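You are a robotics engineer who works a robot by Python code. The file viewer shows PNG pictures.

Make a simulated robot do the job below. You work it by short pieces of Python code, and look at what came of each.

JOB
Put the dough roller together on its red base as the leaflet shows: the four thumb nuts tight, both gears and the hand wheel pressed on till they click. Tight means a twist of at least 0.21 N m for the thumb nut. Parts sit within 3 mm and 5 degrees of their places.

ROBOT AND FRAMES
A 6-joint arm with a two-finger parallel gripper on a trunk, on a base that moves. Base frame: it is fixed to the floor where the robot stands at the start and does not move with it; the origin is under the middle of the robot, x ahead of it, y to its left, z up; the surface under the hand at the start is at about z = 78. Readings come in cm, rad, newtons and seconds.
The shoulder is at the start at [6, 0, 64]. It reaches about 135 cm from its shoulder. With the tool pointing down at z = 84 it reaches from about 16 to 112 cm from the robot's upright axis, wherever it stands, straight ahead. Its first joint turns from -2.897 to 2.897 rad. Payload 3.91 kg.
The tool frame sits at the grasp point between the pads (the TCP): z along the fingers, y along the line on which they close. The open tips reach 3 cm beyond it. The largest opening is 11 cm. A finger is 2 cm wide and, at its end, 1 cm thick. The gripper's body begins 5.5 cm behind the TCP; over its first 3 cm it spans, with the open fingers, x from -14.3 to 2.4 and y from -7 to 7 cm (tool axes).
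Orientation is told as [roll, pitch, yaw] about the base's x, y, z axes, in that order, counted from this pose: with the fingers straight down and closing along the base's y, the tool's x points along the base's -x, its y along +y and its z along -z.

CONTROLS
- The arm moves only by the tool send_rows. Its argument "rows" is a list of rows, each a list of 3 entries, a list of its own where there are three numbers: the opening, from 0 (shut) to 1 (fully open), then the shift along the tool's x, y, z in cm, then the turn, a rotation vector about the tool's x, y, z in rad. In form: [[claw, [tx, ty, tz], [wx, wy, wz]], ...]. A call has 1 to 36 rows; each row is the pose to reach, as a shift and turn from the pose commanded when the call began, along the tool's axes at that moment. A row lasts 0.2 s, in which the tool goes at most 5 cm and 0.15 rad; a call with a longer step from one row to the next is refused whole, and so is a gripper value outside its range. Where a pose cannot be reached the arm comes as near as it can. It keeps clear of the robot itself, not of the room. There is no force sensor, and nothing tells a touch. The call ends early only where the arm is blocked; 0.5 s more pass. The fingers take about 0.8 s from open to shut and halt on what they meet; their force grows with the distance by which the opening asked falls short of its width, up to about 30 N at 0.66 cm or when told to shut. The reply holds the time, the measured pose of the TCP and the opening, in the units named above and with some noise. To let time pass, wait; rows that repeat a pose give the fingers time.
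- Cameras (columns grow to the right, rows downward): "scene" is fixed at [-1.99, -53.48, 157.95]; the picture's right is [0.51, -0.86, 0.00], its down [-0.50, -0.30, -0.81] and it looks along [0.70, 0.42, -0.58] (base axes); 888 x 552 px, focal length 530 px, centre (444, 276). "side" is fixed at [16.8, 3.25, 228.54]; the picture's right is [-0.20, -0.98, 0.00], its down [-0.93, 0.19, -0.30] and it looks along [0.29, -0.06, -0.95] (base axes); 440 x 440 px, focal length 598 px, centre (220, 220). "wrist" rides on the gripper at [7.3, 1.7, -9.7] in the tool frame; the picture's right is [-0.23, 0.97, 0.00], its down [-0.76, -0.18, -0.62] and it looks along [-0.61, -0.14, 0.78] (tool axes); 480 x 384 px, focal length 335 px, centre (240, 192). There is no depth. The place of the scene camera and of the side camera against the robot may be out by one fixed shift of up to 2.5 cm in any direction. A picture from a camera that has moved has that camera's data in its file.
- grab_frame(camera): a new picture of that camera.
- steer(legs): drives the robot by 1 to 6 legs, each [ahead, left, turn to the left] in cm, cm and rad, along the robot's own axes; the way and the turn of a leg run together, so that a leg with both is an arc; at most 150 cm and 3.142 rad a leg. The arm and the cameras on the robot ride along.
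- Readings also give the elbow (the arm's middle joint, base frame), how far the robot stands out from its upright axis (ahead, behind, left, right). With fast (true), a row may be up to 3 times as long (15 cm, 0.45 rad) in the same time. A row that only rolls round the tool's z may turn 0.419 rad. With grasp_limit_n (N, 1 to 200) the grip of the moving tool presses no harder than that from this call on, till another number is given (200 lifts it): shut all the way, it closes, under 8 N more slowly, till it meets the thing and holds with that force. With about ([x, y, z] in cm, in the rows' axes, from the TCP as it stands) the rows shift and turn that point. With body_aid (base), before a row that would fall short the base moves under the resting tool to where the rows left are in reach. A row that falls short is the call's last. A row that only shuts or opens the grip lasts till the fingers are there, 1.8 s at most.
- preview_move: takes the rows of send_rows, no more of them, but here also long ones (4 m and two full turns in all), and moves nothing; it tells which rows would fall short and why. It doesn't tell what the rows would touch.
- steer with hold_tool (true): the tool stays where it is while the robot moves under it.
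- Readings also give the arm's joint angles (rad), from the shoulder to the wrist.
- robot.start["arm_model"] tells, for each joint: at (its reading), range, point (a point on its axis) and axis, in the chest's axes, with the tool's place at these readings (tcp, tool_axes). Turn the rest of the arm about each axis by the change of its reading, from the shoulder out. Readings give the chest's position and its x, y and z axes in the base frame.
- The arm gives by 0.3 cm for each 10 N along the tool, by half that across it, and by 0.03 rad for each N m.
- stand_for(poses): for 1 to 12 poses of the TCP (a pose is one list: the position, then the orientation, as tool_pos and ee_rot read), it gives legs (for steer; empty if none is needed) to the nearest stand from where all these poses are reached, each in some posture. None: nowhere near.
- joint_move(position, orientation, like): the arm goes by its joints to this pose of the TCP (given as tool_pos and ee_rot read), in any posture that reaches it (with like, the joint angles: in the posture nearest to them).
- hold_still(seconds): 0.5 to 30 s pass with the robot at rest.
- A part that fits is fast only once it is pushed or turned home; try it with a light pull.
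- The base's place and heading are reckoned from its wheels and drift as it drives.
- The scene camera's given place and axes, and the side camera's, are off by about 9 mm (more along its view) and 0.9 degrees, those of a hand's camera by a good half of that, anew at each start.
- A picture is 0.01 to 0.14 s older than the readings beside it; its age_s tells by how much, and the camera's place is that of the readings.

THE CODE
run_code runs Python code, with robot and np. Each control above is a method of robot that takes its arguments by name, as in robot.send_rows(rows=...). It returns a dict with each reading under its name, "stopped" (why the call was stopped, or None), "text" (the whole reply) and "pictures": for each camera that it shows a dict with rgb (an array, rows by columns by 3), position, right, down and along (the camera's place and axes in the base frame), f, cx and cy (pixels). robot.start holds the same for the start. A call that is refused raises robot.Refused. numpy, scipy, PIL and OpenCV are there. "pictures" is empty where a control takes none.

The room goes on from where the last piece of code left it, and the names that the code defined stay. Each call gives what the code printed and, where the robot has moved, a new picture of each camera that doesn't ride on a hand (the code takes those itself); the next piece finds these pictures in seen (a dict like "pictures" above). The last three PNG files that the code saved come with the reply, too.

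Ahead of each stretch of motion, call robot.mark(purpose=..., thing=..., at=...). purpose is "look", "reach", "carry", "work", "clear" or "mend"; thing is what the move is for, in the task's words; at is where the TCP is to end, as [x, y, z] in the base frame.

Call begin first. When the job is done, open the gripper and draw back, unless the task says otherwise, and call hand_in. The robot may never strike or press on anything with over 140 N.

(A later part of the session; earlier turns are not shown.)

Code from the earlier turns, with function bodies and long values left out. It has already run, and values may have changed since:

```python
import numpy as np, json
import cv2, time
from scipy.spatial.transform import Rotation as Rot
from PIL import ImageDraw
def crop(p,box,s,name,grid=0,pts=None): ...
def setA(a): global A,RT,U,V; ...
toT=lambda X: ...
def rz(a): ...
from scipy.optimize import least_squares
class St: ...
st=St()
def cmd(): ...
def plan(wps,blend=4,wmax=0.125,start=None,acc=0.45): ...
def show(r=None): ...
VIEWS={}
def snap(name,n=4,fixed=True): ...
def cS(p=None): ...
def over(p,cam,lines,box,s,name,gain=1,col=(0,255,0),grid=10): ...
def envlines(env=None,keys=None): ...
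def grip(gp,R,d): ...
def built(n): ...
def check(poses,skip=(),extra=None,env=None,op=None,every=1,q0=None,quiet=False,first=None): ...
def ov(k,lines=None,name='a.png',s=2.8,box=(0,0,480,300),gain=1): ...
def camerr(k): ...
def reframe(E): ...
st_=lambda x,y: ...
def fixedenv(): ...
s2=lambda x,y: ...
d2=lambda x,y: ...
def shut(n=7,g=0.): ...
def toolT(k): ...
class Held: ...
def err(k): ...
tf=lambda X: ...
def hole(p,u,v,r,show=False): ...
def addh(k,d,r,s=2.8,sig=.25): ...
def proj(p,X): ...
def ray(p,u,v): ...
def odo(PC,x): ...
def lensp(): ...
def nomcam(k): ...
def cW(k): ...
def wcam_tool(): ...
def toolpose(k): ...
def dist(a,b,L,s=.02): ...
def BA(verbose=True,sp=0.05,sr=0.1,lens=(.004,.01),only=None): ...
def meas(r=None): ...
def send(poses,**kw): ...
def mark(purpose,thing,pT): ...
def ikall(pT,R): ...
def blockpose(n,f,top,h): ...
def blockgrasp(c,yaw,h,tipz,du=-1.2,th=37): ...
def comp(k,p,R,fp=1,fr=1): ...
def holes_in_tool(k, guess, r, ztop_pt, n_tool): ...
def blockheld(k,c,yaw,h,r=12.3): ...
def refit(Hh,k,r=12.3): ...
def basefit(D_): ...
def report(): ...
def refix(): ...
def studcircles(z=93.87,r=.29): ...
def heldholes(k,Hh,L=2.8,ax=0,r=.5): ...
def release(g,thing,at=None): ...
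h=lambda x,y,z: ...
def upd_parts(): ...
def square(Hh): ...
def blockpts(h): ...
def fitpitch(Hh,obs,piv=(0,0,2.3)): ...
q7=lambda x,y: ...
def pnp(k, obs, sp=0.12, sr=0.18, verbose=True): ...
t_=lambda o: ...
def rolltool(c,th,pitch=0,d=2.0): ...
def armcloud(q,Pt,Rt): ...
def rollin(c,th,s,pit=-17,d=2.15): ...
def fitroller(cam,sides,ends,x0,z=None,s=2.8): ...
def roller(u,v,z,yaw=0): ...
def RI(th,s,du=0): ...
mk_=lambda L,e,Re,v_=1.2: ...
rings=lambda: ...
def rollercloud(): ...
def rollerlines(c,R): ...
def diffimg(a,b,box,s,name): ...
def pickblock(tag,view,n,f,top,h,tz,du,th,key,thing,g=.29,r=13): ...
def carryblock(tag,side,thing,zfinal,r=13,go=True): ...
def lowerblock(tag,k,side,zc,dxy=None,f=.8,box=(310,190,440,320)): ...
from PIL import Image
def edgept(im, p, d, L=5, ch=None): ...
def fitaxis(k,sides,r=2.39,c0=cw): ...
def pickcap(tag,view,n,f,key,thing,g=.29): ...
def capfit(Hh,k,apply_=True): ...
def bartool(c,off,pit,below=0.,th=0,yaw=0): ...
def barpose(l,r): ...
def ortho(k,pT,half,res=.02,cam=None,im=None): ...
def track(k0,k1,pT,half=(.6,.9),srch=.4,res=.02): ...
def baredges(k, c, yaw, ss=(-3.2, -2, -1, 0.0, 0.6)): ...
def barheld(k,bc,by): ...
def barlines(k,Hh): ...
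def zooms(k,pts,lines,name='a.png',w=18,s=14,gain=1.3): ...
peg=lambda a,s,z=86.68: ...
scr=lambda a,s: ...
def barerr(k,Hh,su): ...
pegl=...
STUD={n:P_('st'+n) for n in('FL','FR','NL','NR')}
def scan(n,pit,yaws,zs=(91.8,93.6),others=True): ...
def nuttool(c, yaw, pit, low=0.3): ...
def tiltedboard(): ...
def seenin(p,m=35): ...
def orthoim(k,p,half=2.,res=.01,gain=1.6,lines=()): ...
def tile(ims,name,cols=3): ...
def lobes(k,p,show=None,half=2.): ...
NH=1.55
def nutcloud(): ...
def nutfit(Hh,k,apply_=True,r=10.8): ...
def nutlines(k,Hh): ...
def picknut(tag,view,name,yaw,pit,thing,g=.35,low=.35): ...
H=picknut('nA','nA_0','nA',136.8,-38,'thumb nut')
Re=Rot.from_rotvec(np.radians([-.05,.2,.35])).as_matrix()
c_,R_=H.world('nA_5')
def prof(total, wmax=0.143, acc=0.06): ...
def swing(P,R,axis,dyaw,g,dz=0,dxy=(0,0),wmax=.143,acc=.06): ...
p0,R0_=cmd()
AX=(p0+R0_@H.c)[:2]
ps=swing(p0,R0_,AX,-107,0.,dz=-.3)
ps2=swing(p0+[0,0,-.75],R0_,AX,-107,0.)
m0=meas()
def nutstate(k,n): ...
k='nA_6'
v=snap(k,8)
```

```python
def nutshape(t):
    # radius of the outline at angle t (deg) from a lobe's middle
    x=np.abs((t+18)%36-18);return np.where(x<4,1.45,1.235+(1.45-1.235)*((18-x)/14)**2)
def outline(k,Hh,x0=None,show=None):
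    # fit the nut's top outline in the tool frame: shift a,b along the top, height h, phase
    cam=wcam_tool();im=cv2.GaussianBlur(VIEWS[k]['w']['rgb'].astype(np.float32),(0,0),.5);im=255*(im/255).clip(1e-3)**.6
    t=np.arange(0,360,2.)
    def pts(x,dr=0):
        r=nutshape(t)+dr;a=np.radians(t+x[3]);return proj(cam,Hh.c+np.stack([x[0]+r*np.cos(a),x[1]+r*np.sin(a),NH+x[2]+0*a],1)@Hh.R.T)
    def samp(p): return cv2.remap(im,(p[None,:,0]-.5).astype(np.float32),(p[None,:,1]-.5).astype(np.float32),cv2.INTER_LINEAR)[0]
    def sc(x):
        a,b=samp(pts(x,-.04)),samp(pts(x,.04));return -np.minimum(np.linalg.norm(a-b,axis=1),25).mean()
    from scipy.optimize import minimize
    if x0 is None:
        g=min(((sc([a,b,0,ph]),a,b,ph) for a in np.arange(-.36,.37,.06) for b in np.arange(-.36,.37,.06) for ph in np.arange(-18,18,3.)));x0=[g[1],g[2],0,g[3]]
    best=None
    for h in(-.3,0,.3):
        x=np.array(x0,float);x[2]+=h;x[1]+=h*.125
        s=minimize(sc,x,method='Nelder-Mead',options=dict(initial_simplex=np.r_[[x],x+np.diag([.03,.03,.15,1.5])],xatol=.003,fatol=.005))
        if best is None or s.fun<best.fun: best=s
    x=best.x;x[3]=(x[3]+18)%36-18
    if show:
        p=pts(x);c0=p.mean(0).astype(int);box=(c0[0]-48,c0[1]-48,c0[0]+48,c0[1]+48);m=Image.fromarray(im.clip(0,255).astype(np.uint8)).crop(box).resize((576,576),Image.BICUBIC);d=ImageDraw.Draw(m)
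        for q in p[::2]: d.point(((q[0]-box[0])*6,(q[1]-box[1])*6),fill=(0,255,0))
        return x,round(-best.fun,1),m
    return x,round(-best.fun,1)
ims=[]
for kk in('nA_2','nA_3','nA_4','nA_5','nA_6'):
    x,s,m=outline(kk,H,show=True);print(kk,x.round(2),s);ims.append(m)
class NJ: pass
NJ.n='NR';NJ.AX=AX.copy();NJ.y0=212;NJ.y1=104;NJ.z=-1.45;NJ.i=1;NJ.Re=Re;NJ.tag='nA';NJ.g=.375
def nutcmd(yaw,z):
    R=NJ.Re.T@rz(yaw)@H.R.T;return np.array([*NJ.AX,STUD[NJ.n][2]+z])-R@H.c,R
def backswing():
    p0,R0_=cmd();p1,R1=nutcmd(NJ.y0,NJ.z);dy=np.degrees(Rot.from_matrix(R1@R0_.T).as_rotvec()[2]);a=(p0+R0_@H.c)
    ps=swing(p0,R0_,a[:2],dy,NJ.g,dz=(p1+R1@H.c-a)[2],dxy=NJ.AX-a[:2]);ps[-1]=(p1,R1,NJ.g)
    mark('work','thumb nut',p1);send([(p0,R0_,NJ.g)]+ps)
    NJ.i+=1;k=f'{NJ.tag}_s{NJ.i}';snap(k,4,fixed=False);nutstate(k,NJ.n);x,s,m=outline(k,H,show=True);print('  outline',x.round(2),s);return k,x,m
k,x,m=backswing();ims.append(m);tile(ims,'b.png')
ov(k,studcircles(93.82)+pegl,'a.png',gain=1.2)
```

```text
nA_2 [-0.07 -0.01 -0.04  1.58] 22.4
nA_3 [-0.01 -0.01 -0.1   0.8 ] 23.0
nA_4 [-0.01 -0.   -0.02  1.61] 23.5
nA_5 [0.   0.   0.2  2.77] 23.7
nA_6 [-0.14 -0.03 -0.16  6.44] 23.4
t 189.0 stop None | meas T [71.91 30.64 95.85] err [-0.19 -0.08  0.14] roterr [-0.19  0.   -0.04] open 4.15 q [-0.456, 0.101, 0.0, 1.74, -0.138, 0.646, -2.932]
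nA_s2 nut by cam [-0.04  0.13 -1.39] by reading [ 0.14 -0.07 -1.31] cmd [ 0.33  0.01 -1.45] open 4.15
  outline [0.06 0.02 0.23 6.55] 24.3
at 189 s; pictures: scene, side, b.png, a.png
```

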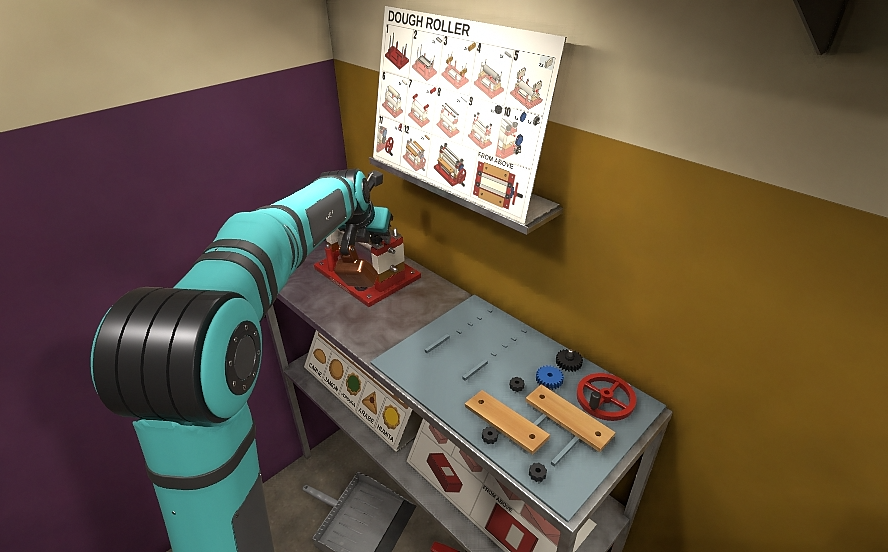

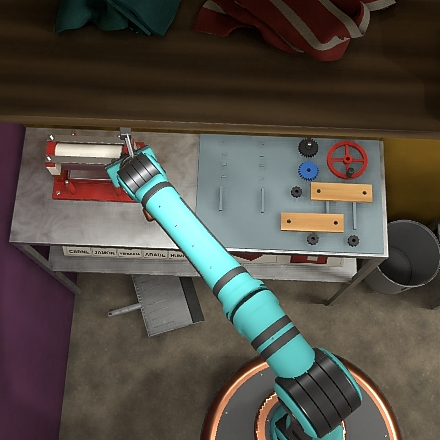

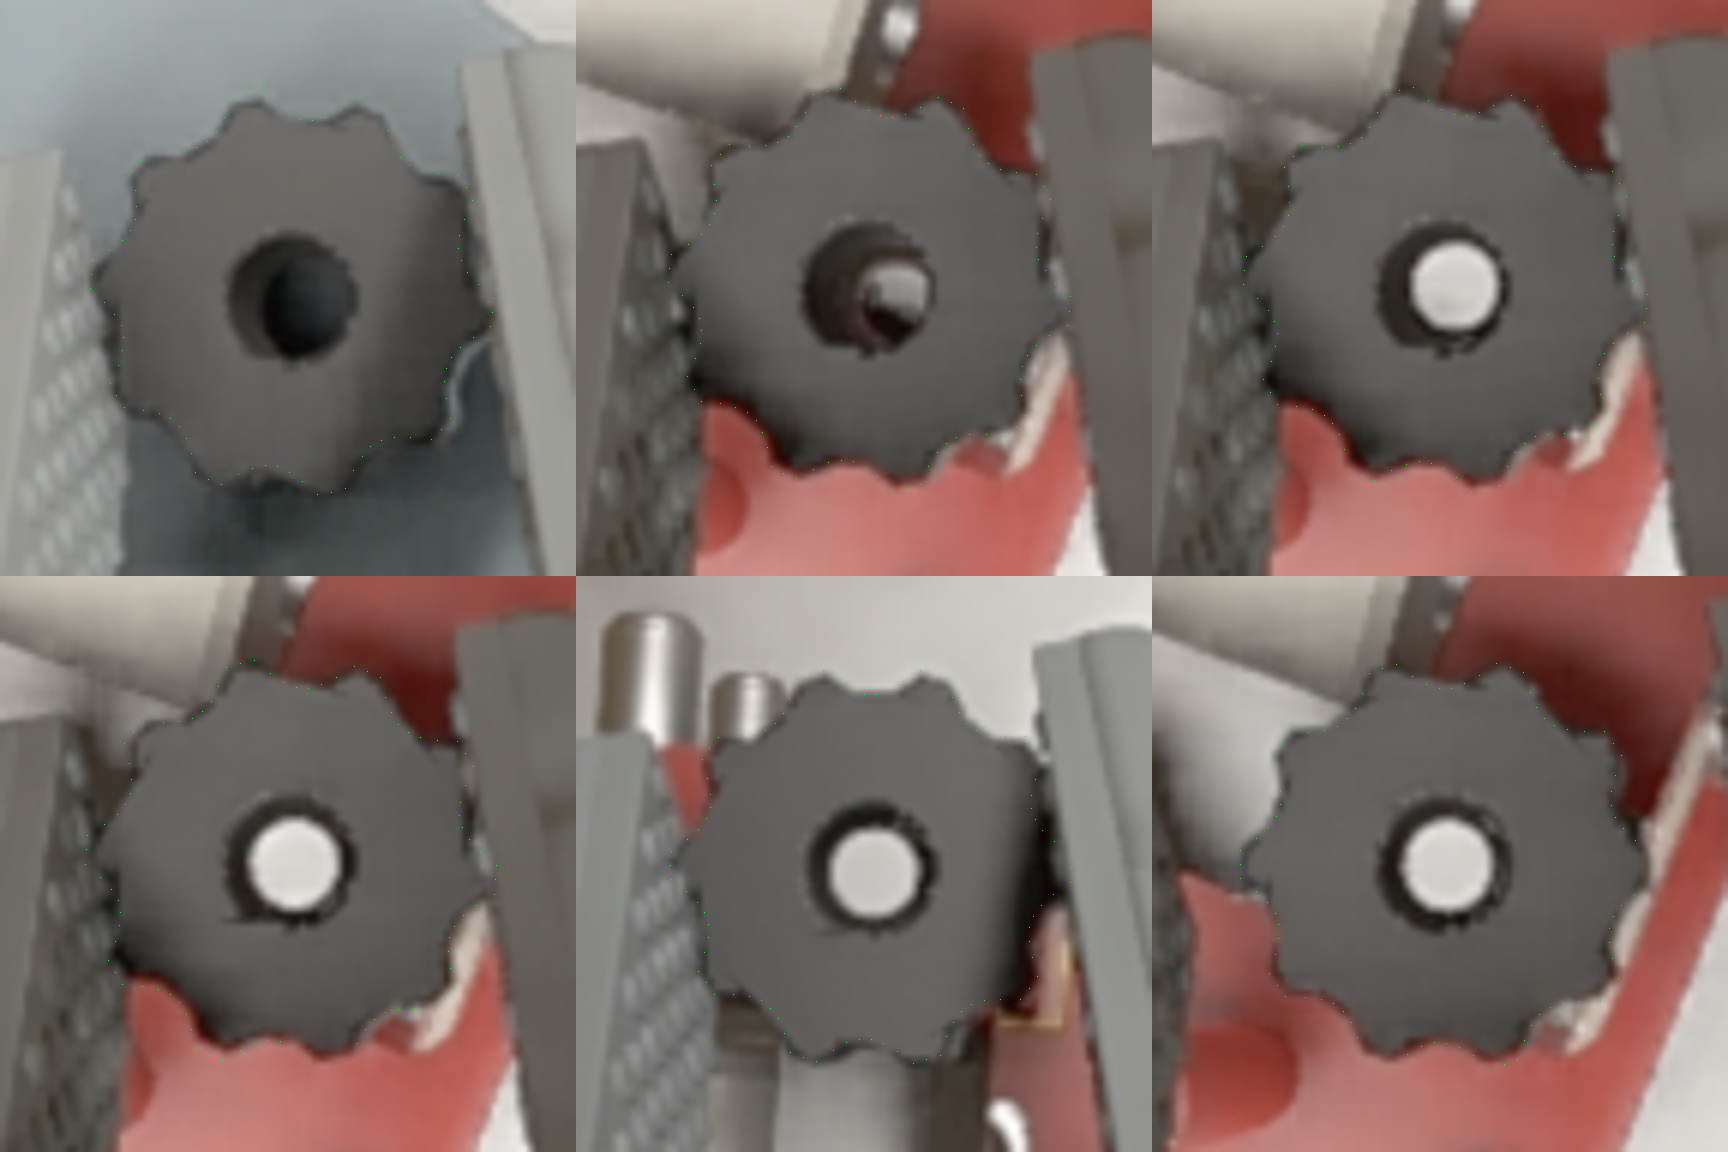

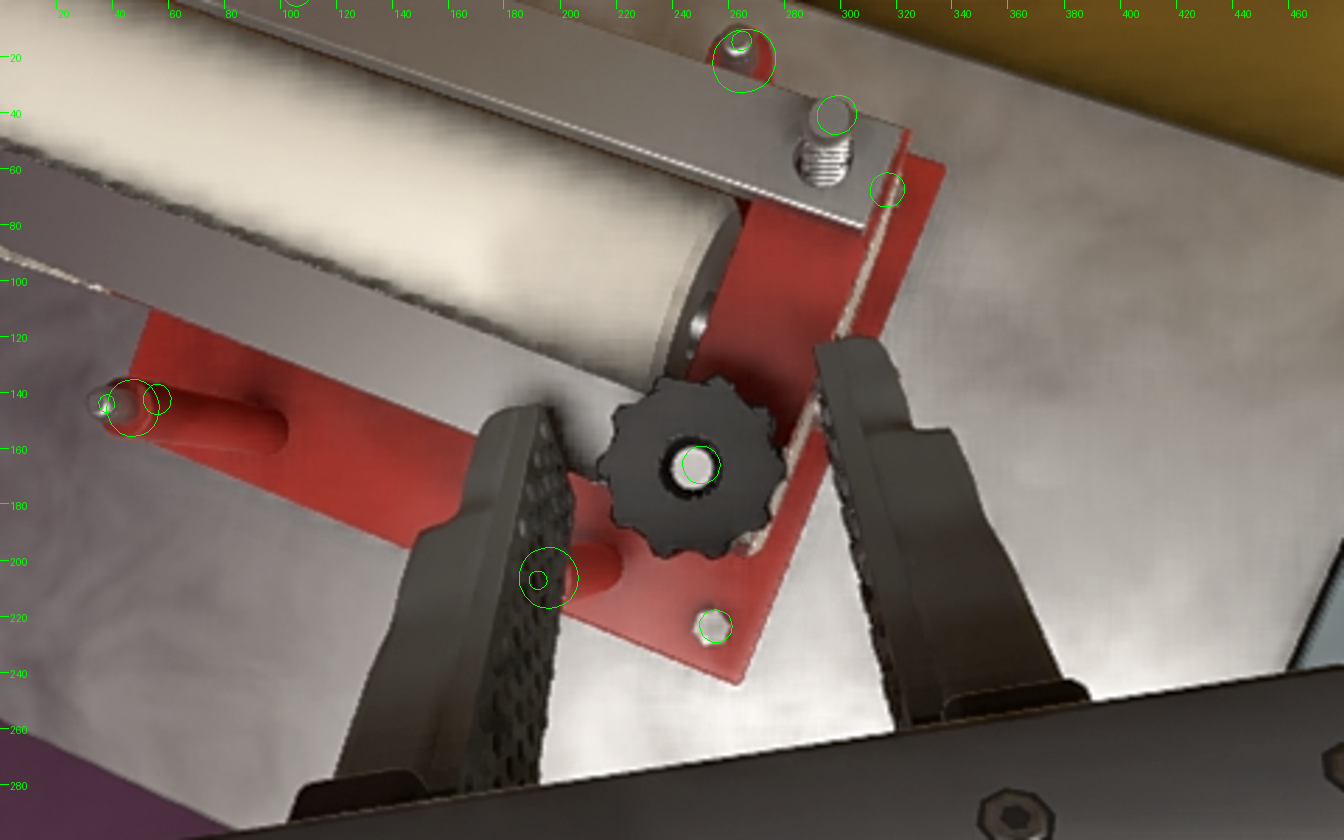

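```python
def yawerr(k):
    Pm,Rm=meas(VIEWS[k]['r']);Rc=RT.T@VIEWS[k]['cmd'][1];return np.degrees(Rot.from_matrix(Rm@Rc.T).as_rotvec())
def stroke(dy=None,F=20,dz=-.07):
    p0,R0_=cmd();dy=NJ.y1-NJ.y0 if dy is None else dy;a=p0+R0_@H.c
    ps=swing(p0,R0_,a[:2],dy,0.,dz=dz);mark('work','thumb nut',ps[-1][0]);send([(p0,R0_,0.)]+ps,grasp_limit_n=F)
    k=f'{NJ.tag}_e{NJ.i}';snap(k,4);nutstate(k,NJ.n);x,s,m=outline(k,H,show=True);print('  outline',x.round(2),s,'turn lag',yawerr(k).round(2));return k,x,m
ims=[];sc_=[]
for it in range(2):
    ke,xe,m=stroke();ims.append(m);sc_.append(crop(np.clip((VIEWS[ke]['s']['rgb']/255.)**.7*255,0,255).astype(np.uint8),(360,222,396,258),16,'c.png',10))
    if st.r['stopped'] or yawerr(ke)[2]>.7 or abs(xe[3]-x[3])>9: print('STOP');break
    NJ.z-=.07;k,x,m=backswing();ims.append(m)
tile(ims,'b.png',2);tile(sc_,'c.png',2)
```

```text
t 193.3 stop None | meas T [72.61 32.52 95.78] err [-0.21  0.02  0.14] roterr [-0.15  0.32  0.26] open 2.65 q [-0.581, 0.447, 0.0, 1.264, -0.559, 1.791, -1.031]
nA_e2 nut by cam [-0.12  0.01 -1.31] by reading [ 0.1   0.03 -1.38] cmd [ 0.33  0.01 -1.52] open 2.65
  outline [-0.15 -0.01  0.16  9.07] 23.3 turn lag [-0.15  0.32  0.26]
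t 197.3 stop None | meas T [71.86 30.54 95.67] err [-0.24 -0.17  0.03] roterr [-0.05  0.29 -0.  ] open 4.13 q [-0.456, 0.101, 0.0, 1.742, -0.131, 0.646, -2.936]
nA_s3 nut by cam [-0.08 -0.01 -1.51] by reading [ 0.08 -0.16 -1.49] cmd [ 0.33  0.01 -1.52] open 4.13
  outline [-0.    0.03  0.26  9.  ] 24.6
t 201.7 stop None | meas T [72.66 32.38 95.67] err [-0.17 -0.11  0.1 ] roterr [-0.09  0.56  0.14] open 2.64 q [-0.581, 0.447, 0.0, 1.265, -0.559, 1.791, -1.031]
nA_e3 nut by cam [ 0.06  0.07 -1.47] by reading [ 0.13 -0.1  -1.49] cmd [ 0.33  0.01 -1.59] open 2.64
  outline [-0.02 -0.03  0.23 11.34] 23.2 turn lag [-0.09  0.56  0.14]
t 205.6 stop None | meas T [71.82 30.66 95.61] err [-0.27 -0.06  0.04] roterr [-0.05  0.29 -0.06] open 4.13 q [-0.454, 0.101, 0.0, 1.744, -0.127, 0.644, -2.939]
nA_s4 nut by cam [-0.07  0.06 -1.58] by reading [ 0.04 -0.05 -1.55] cmd [ 0.33  0.01 -1.59] open 4.13
  outline [-0.01  0.05  0.51 10.17] 24.6
at 206 s; pictures: scene, side, b.png, c.png
```

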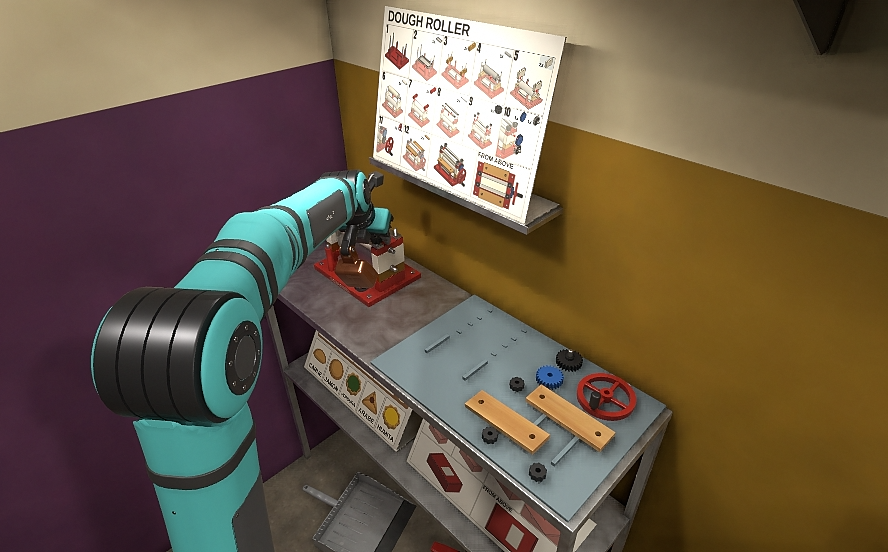

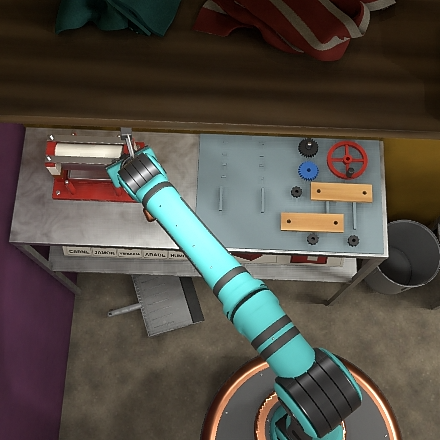

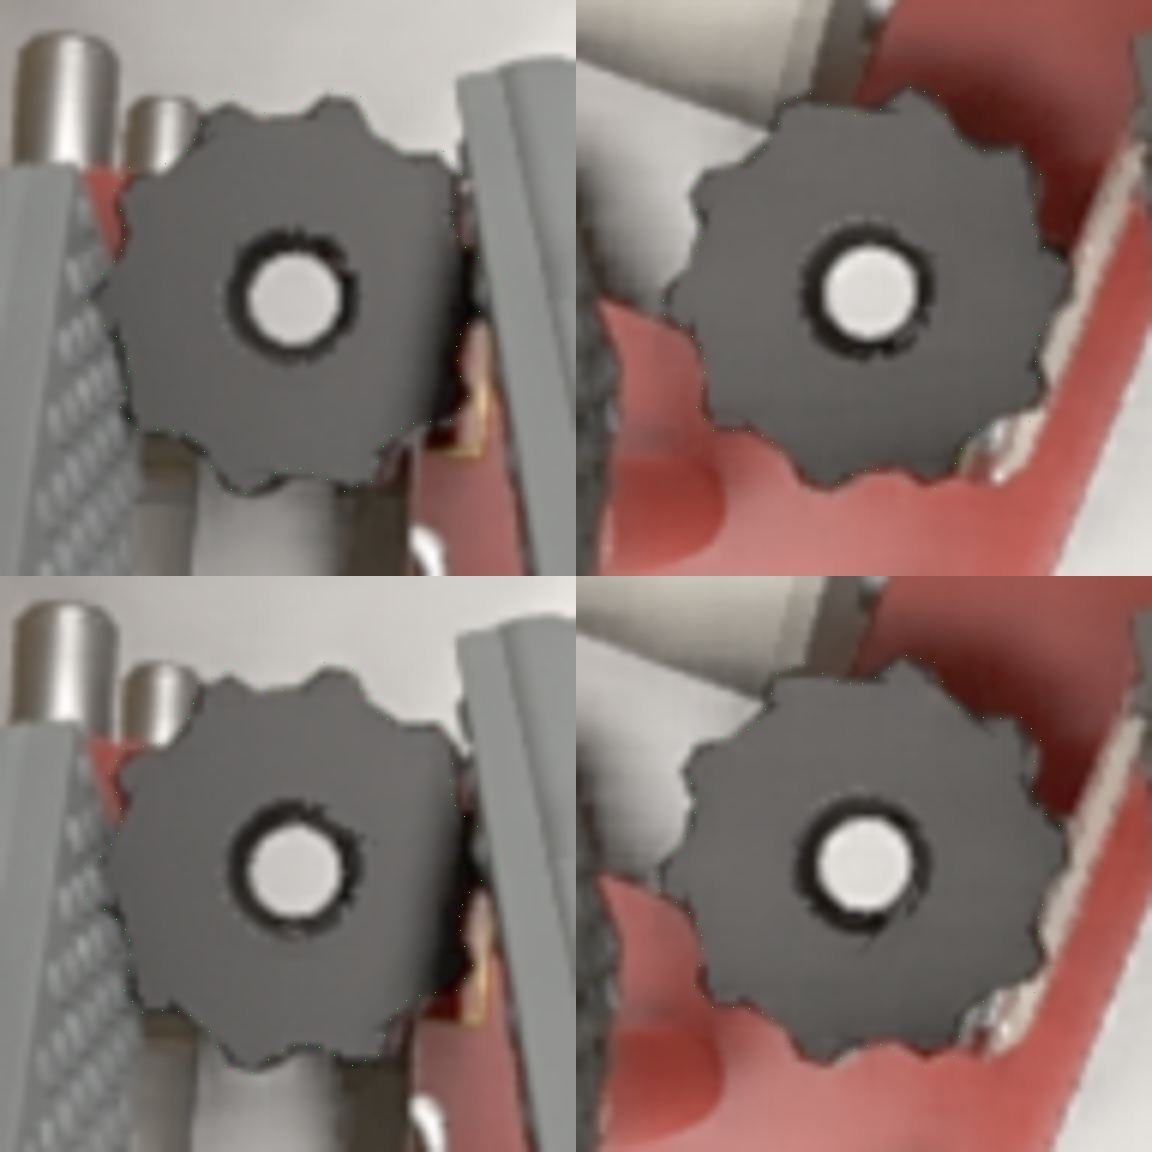

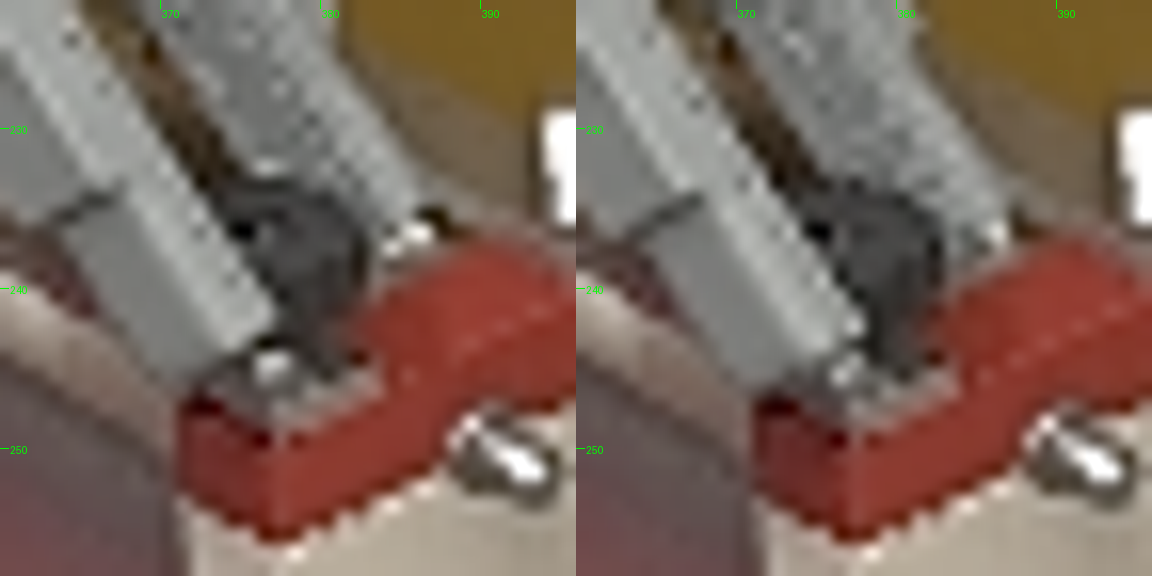

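```python
def radial(im,u,v,r0,r1,sign,n=72,ch=None):
    g=im.astype(np.float32).mean(2) if ch is None else im.astype(np.float32)@np.array(ch,np.float32)
    for it in range(3):
        th=np.linspace(0,2*np.pi,n,endpoint=False);rs=np.arange(r0,r1,.05)
        C=cv2.remap(g,(u+np.outer(np.cos(th),rs)-.5).astype(np.float32),(v+np.outer(np.sin(th),rs)-.5).astype(np.float32),cv2.INTER_CUBIC)
        D=sign*np.gradient(cv2.GaussianBlur(C,(0,0),6,sigmaY=.01),axis=1);r=[];w=[]
        for d in D:
            i=d.argmax();m=(d>d[i]*.5)&(np.abs(rs-rs[i])<1.2);r.append((rs[m]*d[m]).sum()/d[m].sum() if d[i]>0 else rs.mean());w.append(max(d[i],1e-6))
        r=np.array(r);w=np.minimum(np.array(w)/np.median(w),1)
        s=least_squares(lambda x:(x[0]*np.cos(th)+x[1]*np.sin(th)+x[2]-r)*w,[0,0,np.median(r)],loss='soft_l1',f_scale=.15);u+=s.x[0];v+=s.x[1]
    return np.array([u,v,s.x[2]])
def depth(k):
    im=VIEWS[k]['w']['rgb'];x,_=outline(k,H);c=proj(wcam_tool(),H.c+H.R@[x[0],x[1],NH+x[2]])
    a=radial(im,*c,5.5,9.6,-1);b=radial(im,*c,9.4,13.5,+1)
    return a,b,c
for kk in('nA_4','nA_5','nA_6','nA_s2','nA_e2','nA_s3','nA_e3','nA_s4'):
    a,b,c=depth(kk);print(kk,'stud',a.round(2),'hole',b.round(2),'outline c',c.round(2),'stud-hole',(a-b)[:2].round(2),'ratio',(a[2]/b[2]).round(4))
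```

```text
nA_4 stud [248.58 165.7    6.96] hole [246.41 166.33  11.2 ] outline c [246.43 166.25] stud-hole [ 2.17 -0.63] ratio 0.6213
nA_5 stud [247.1  166.03   7.21] hole [246.46 165.91  11.16] outline c [246.01 166.12] stud-hole [0.64 0.12] ratio 0.6458
nA_6 stud [246.7  164.48   7.14] hole [246.41 163.78  11.06] outline c [245.69 163.49] stud-hole [0.29 0.71] ratio 0.6453
nA_s2 stud [247.33 167.25   7.26] hole [246.79 167.35  11.35] outline c [246.53 167.34] stud-hole [ 0.54 -0.1 ] ratio 0.64
nA_e2 stud [246.07 163.85   7.31] hole [245.73 163.27  11.24] outline c [245.14 162.73] stud-hole [0.34 0.58] ratio 0.6502
nA_s3 stud [247.07 165.75   7.35] hole [246.57 165.82  11.42] outline c [246.38 165.77] stud-hole [ 0.5  -0.07] ratio 0.6436
nA_e3 stud [246.22 166.27   7.33] hole [246.12 165.77  11.33] outline c [245.08 165.74] stud-hole [0.1 0.5] ratio 0.6468
nA_s4 stud [246.21 165.09   7.42] hole [245.86 165.31  11.48] outline c [246.19 165.07] stud-hole [ 0.35 -0.22] ratio 0.6463
at 206 s; pictures: none, as the robot has not moved
```

```python
def cycle(n,F=20,dz=-.05,zmin=-1.85,step=.04,box=(360,222,396,258)):
    ims=[];sc_=[];x=NJ.x
    for it in range(n):
        ke,xe,m=stroke(F=F,dz=dz);sc_.append(crop(np.clip((VIEWS[ke]['s']['rgb']/255.)**.7*255,0,255).astype(np.uint8),box,12,'c.png',10))
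        NJ.xe=xe;slip=(xe[3]-x[3]+18)%36-18
        if st.r['stopped'] or yawerr(ke)[2]>NJ.lag0+.5 or abs(slip)>7: print('STOP: slip',round(slip,1));ims.append(m);break
        NJ.z=max(zmin,NJ.z-step);k,x,m=backswing();ims.append(m);NJ.x=x
        try: a,b,c=depth(k);print('  stud-hole',(a-b)[:2].round(2),'ratio',(a[2]/b[2]).round(4))
        except Exception as ex: print(ex)
    tile(ims,'b.png',3);tile(sc_,'c.png',3)
_show=show
def quiet_show(): pass
show=quiet_show
NJ.x=x;NJ.lag0=.2
cycle(4)
```

```text
nA_e4 nut by cam [-0.03 -0.04 -1.36] by reading [ 0.06 -0.15 -1.47] cmd [ 0.33  0.01 -1.64] open 2.65
  outline [-0.02 -0.03  0.23 11.34] 23.4 turn lag [-0.36  0.45  0.23]
nA_s5 nut by cam [-0.01  0.05 -1.65] by reading [ 0.16 -0.15 -1.46] cmd [ 0.33  0.01 -1.63] open 4.16
  outline [-0.01  0.04  0.33 11.28] 24.8
  stud-hole [ 0.23 -0.33] ratio 0.6463
nA_e5 nut by cam [ 0.02 -0.03 -1.63] by reading [-0.04 -0.24 -1.58] cmd [ 0.33  0.01 -1.68] open 2.67
  outline [-0.01 -0.01  0.15 12.28] 23.3 turn lag [-0.25  0.48  0.18]
nA_s6 nut by cam [-0.15  0.16 -1.46] by reading [ 0.1  -0.   -1.57] cmd [ 0.33  0.01 -1.67] open 4.16
  outline [-0.    0.09  0.34 13.22] 24.9
  stud-hole [ 0.12 -0.41] ratio 0.6496
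nA_e6 nut by cam [-0.03 -0.15 -1.48] by reading [ 0.05 -0.33 -1.49] cmd [ 0.33  0.01 -1.72] open 2.63
  outline [ 0.01 -0.02  0.29 12.08] 23.3 turn lag [-0.28  0.38  0.02]
nA_s7 nut by cam [ 0.05  0.12 -1.59] by reading [ 0.15 -0.03 -1.59] cmd [ 0.33  0.01 -1.71] open 4.17
  outline [ 0.06  0.06  0.33 12.42] 25.0
  stud-hole [-0.06 -0.2 ] ratio 0.6485
nA_e7 nut by cam [-0.06 -0.1  -1.5 ] by reading [ 0.09 -0.25 -1.56] cmd [ 0.33  0.01 -1.76] open 2.66
  outline [ 0.06 -0.02  0.28 12.01] 23.7 turn lag [-0.42  0.2   0.18]
nA_s8 nut by cam [-0.05  0.06 -1.55] by reading [-0.02 -0.04 -1.56] cmd [ 0.33  0.01 -1.75] open 4.15
  outline [ 0.05  0.01  0.31 12.75] 25.0
  stud-hole [-0.24 -0.22] ratio 0.6537
at 239 s; pictures: scene, side, b.png, c.png
```

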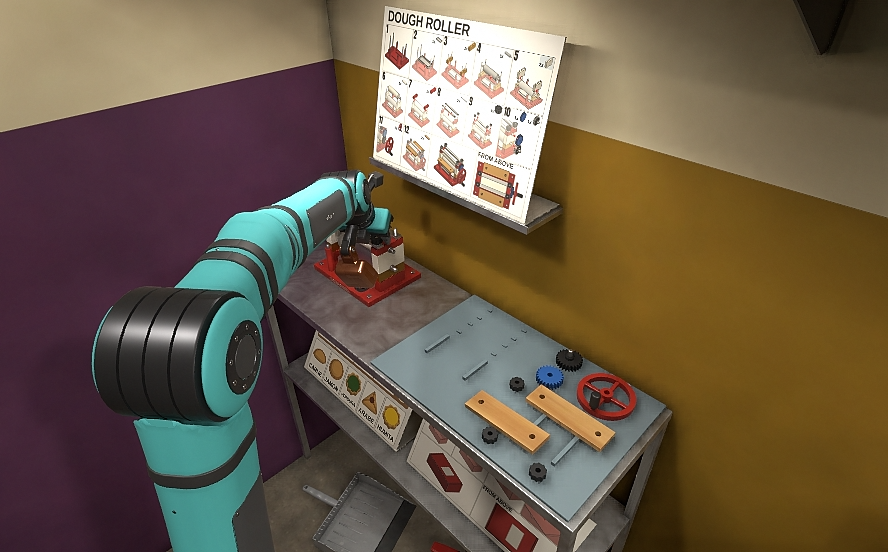

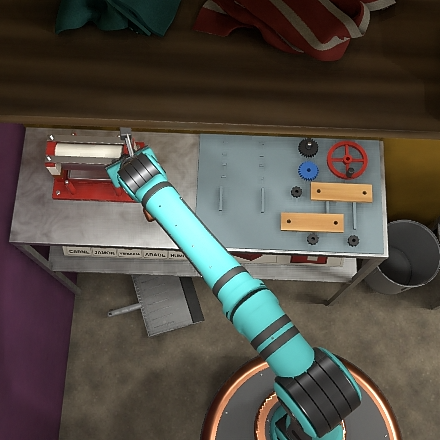

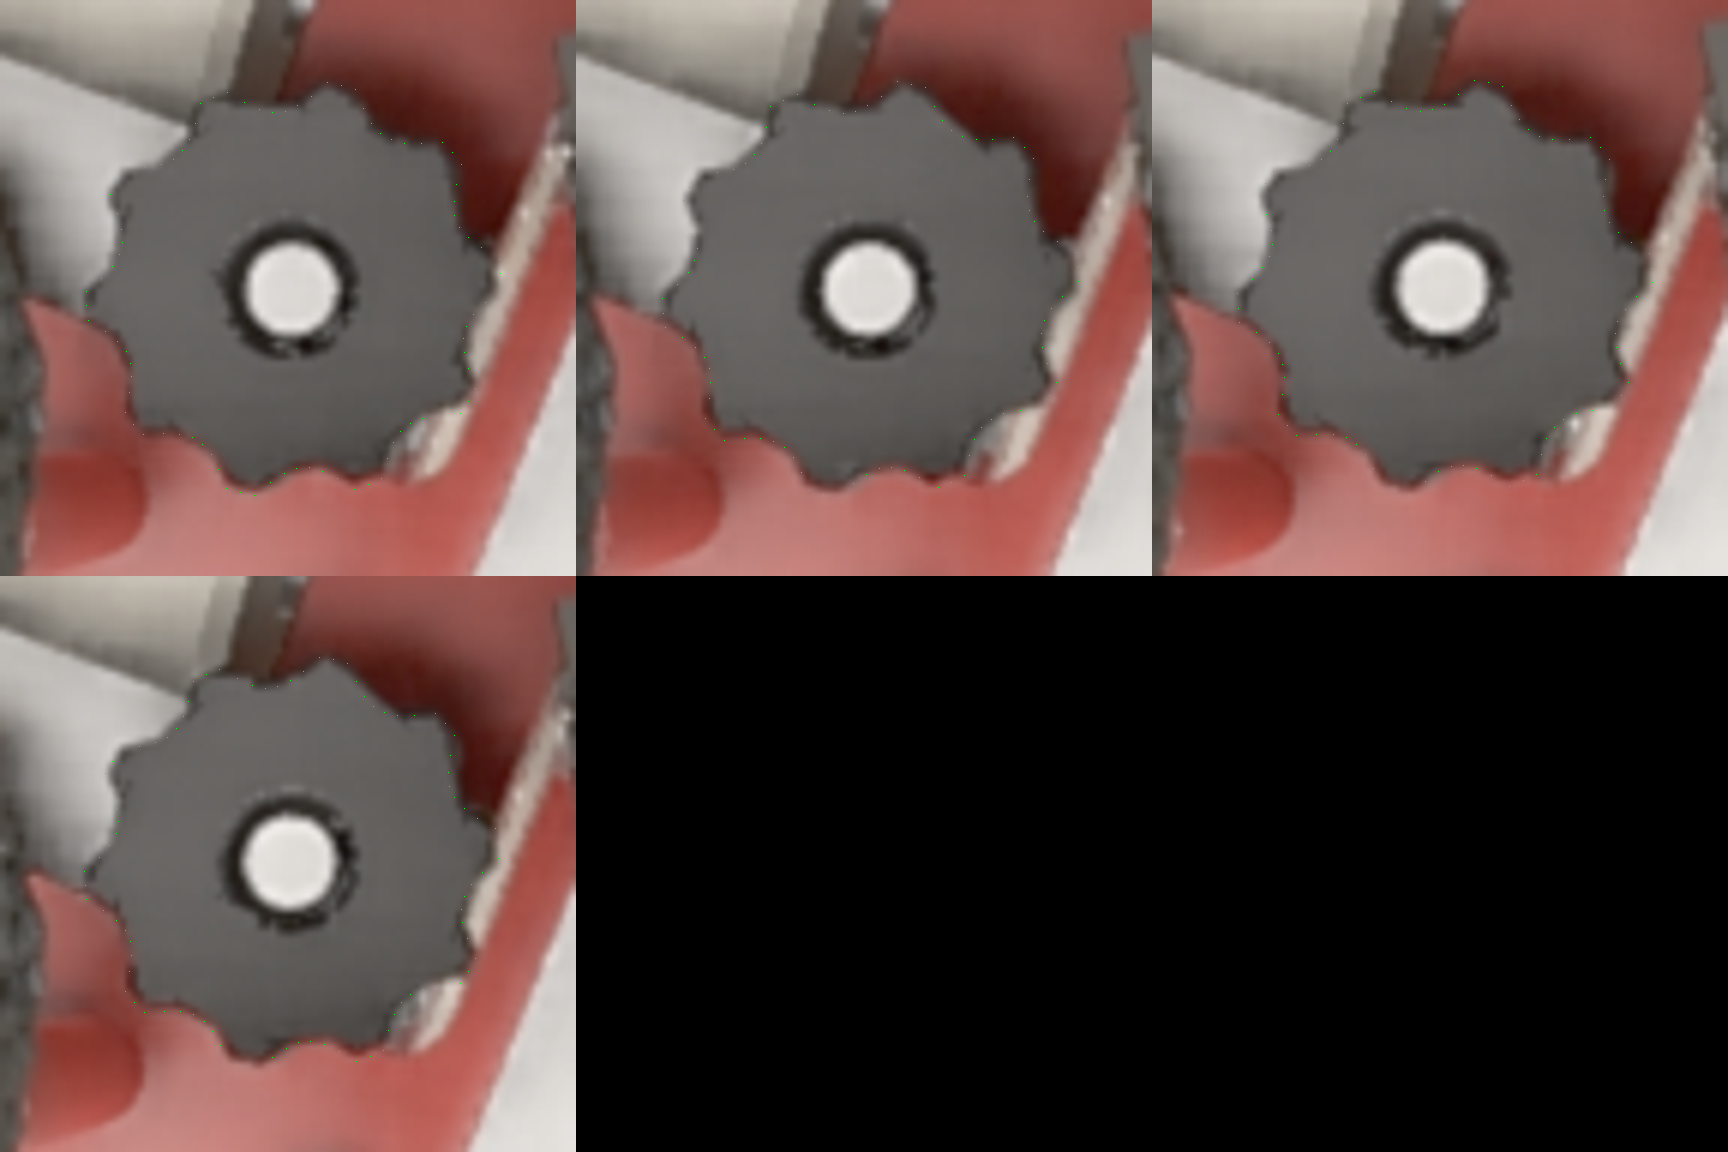

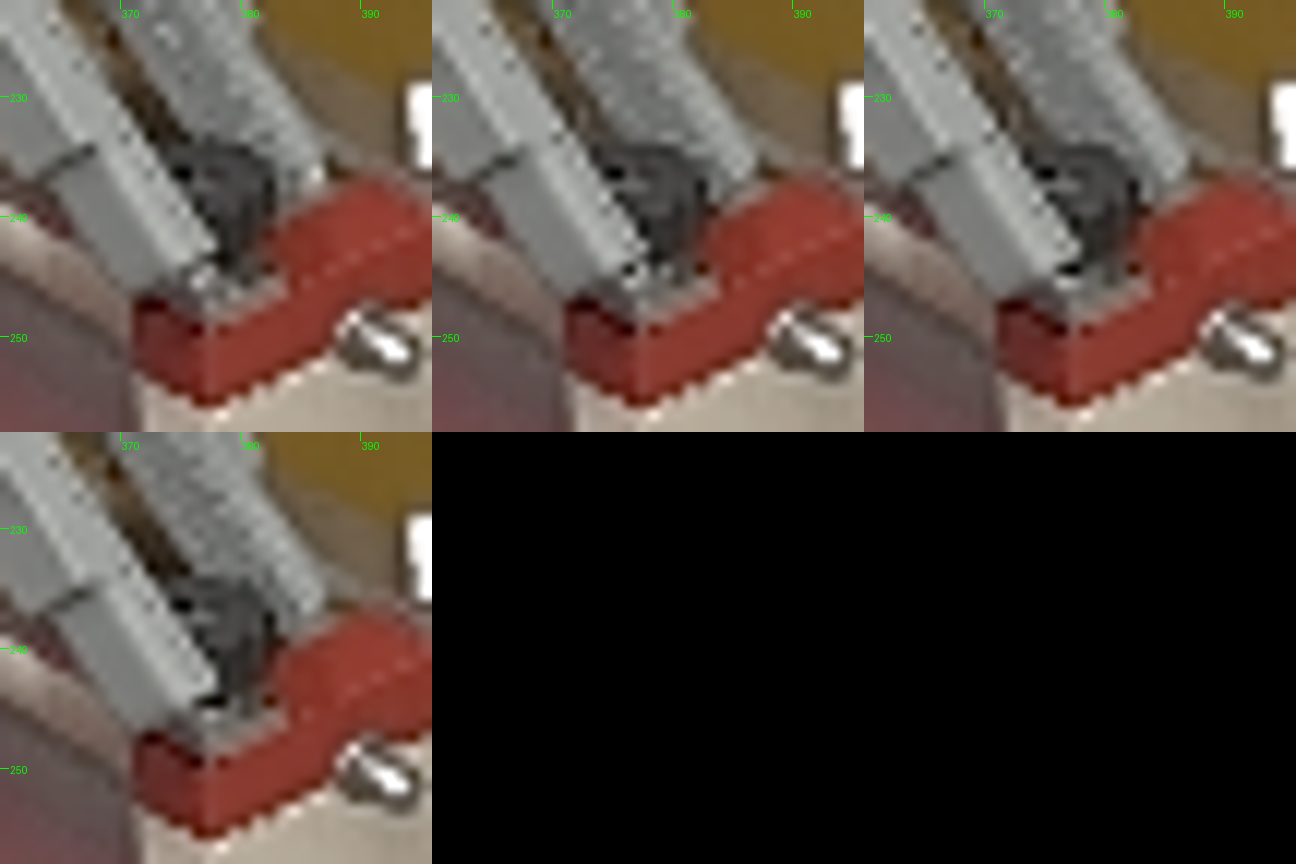

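```python
cycle(7,dz=-.04,step=.03)
```

```text
nA_e8 nut by cam [-0.06  0.03 -1.59] by reading [ 0.1  -0.23 -1.66] cmd [ 0.33  0.01 -1.79] open 2.65
  outline [-0.06 -0.03 -0.02 13.43] 22.8 turn lag [-0.23  0.39 -0.1 ]
nA_s9 nut by cam [-0.12 -0.03 -1.85] by reading [ 0.02 -0.   -1.71] cmd [ 0.33  0.01 -1.78] open 4.15
  outline [ 0.03  0.07  0.42 12.1 ] 25.0
  stud-hole [-0.29 -0.46] ratio 0.6564
nA_e9 nut by cam [-0.07 -0.02 -1.63] by reading [ 0.23 -0.24 -1.68] cmd [ 0.33  0.01 -1.82] open 2.63
  outline [ 0.   -0.03 -0.07 11.03] 23.1 turn lag [-0.29  0.42  0.16]
nA_s10 nut by cam [ 0.07  0.05 -1.77] by reading [-0.04 -0.09 -1.64] cmd [ 0.33  0.01 -1.81] open 4.15
  outline [ 0.05  0.03  0.29 10.2 ] 24.6
  stud-hole [-0.18 -0.48] ratio 0.6496
nA_e10 nut by cam [-0.01 -0.12 -1.74] by reading [ 0.   -0.29 -1.76] cmd [ 0.33  0.01 -1.85] open 2.62
  outline [ 0.03 -0.02  0.15 11.91] 22.8 turn lag [-0.55  0.26  0.17]
nA_s11 nut by cam [-0.06 -0.03 -1.71] by reading [ 0.07 -0.02 -1.78] cmd [ 0.33  0.01 -1.84] open 4.17
  outline [ 0.01  0.05  0.34 12.84] 24.9
  stud-hole [-0.5  -0.44] ratio 0.6574
nA_e11 nut by cam [-0.04  0.07 -1.68] by reading [ 0.13 -0.26 -1.77] cmd [ 0.33  0.01 -1.88] open 2.66
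  outline [ 0.   -0.02  0.29 12.81] 23.2 turn lag [-0.33  0.32  0.11]
nA_s12 nut by cam [ 0.02  0.11 -1.8 ] by reading [ 0.11 -0.09 -1.77] cmd [ 0.33  0.01 -1.85] open 4.15
  outline [ 0.03  0.07  0.41 12.97] 24.9
  stud-hole [-0.57 -0.67] ratio 0.6557
nA_e12 nut by cam [-0.1  -0.07 -1.78] by reading [ 0.11 -0.29 -1.81] cmd [ 0.33  0.01 -1.89] open 2.65
  outline [ 0.01 -0.03 -0.09 11.52] 22.9 turn lag [-0.23  0.39  0.02]
nA_s13 nut by cam [ 0.04  0.07 -1.82] by reading [ 0.2  -0.   -1.74] cmd [ 0.33  0.01 -1.85] open 4.13
  outline [ 0.1   0.05  0.24 13.33] 24.9
  stud-hole [-0.76 -0.79] ratio 0.6588
nA_e13 nut by cam [-0.04 -0.09 -1.82] by reading [ 0.1  -0.4  -1.86] cmd [ 0.33  0.01 -1.89] open 2.67
  outline [ 0.07 -0.02  0.08 12.24] 23.6 turn lag [-0.77  0.21  0.05]
nA_s14 nut by cam [ 0.05  0.12 -1.86] by reading [ 0.21 -0.04 -1.81] cmd [ 0.33  0.01 -1.85] open 4.15
  outline [ 0.16  0.03  0.25 13.26] 24.7
  stud-hole [-0.93 -0.8 ] ratio 0.6538
nA_e14 nut by cam [-0.12 -0.04 -1.81] by reading [ 0.2   0.01 -1.71] cmd [ 0.33  0.01 -1.89] open 2.69
  outline [-0.1  -0.01  0.09  4.68] 24.0 turn lag [-0.45  0.1   0.14]
STOP: slip -8.6
at 294 s; pictures: scene, side, b.png, c.png
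```

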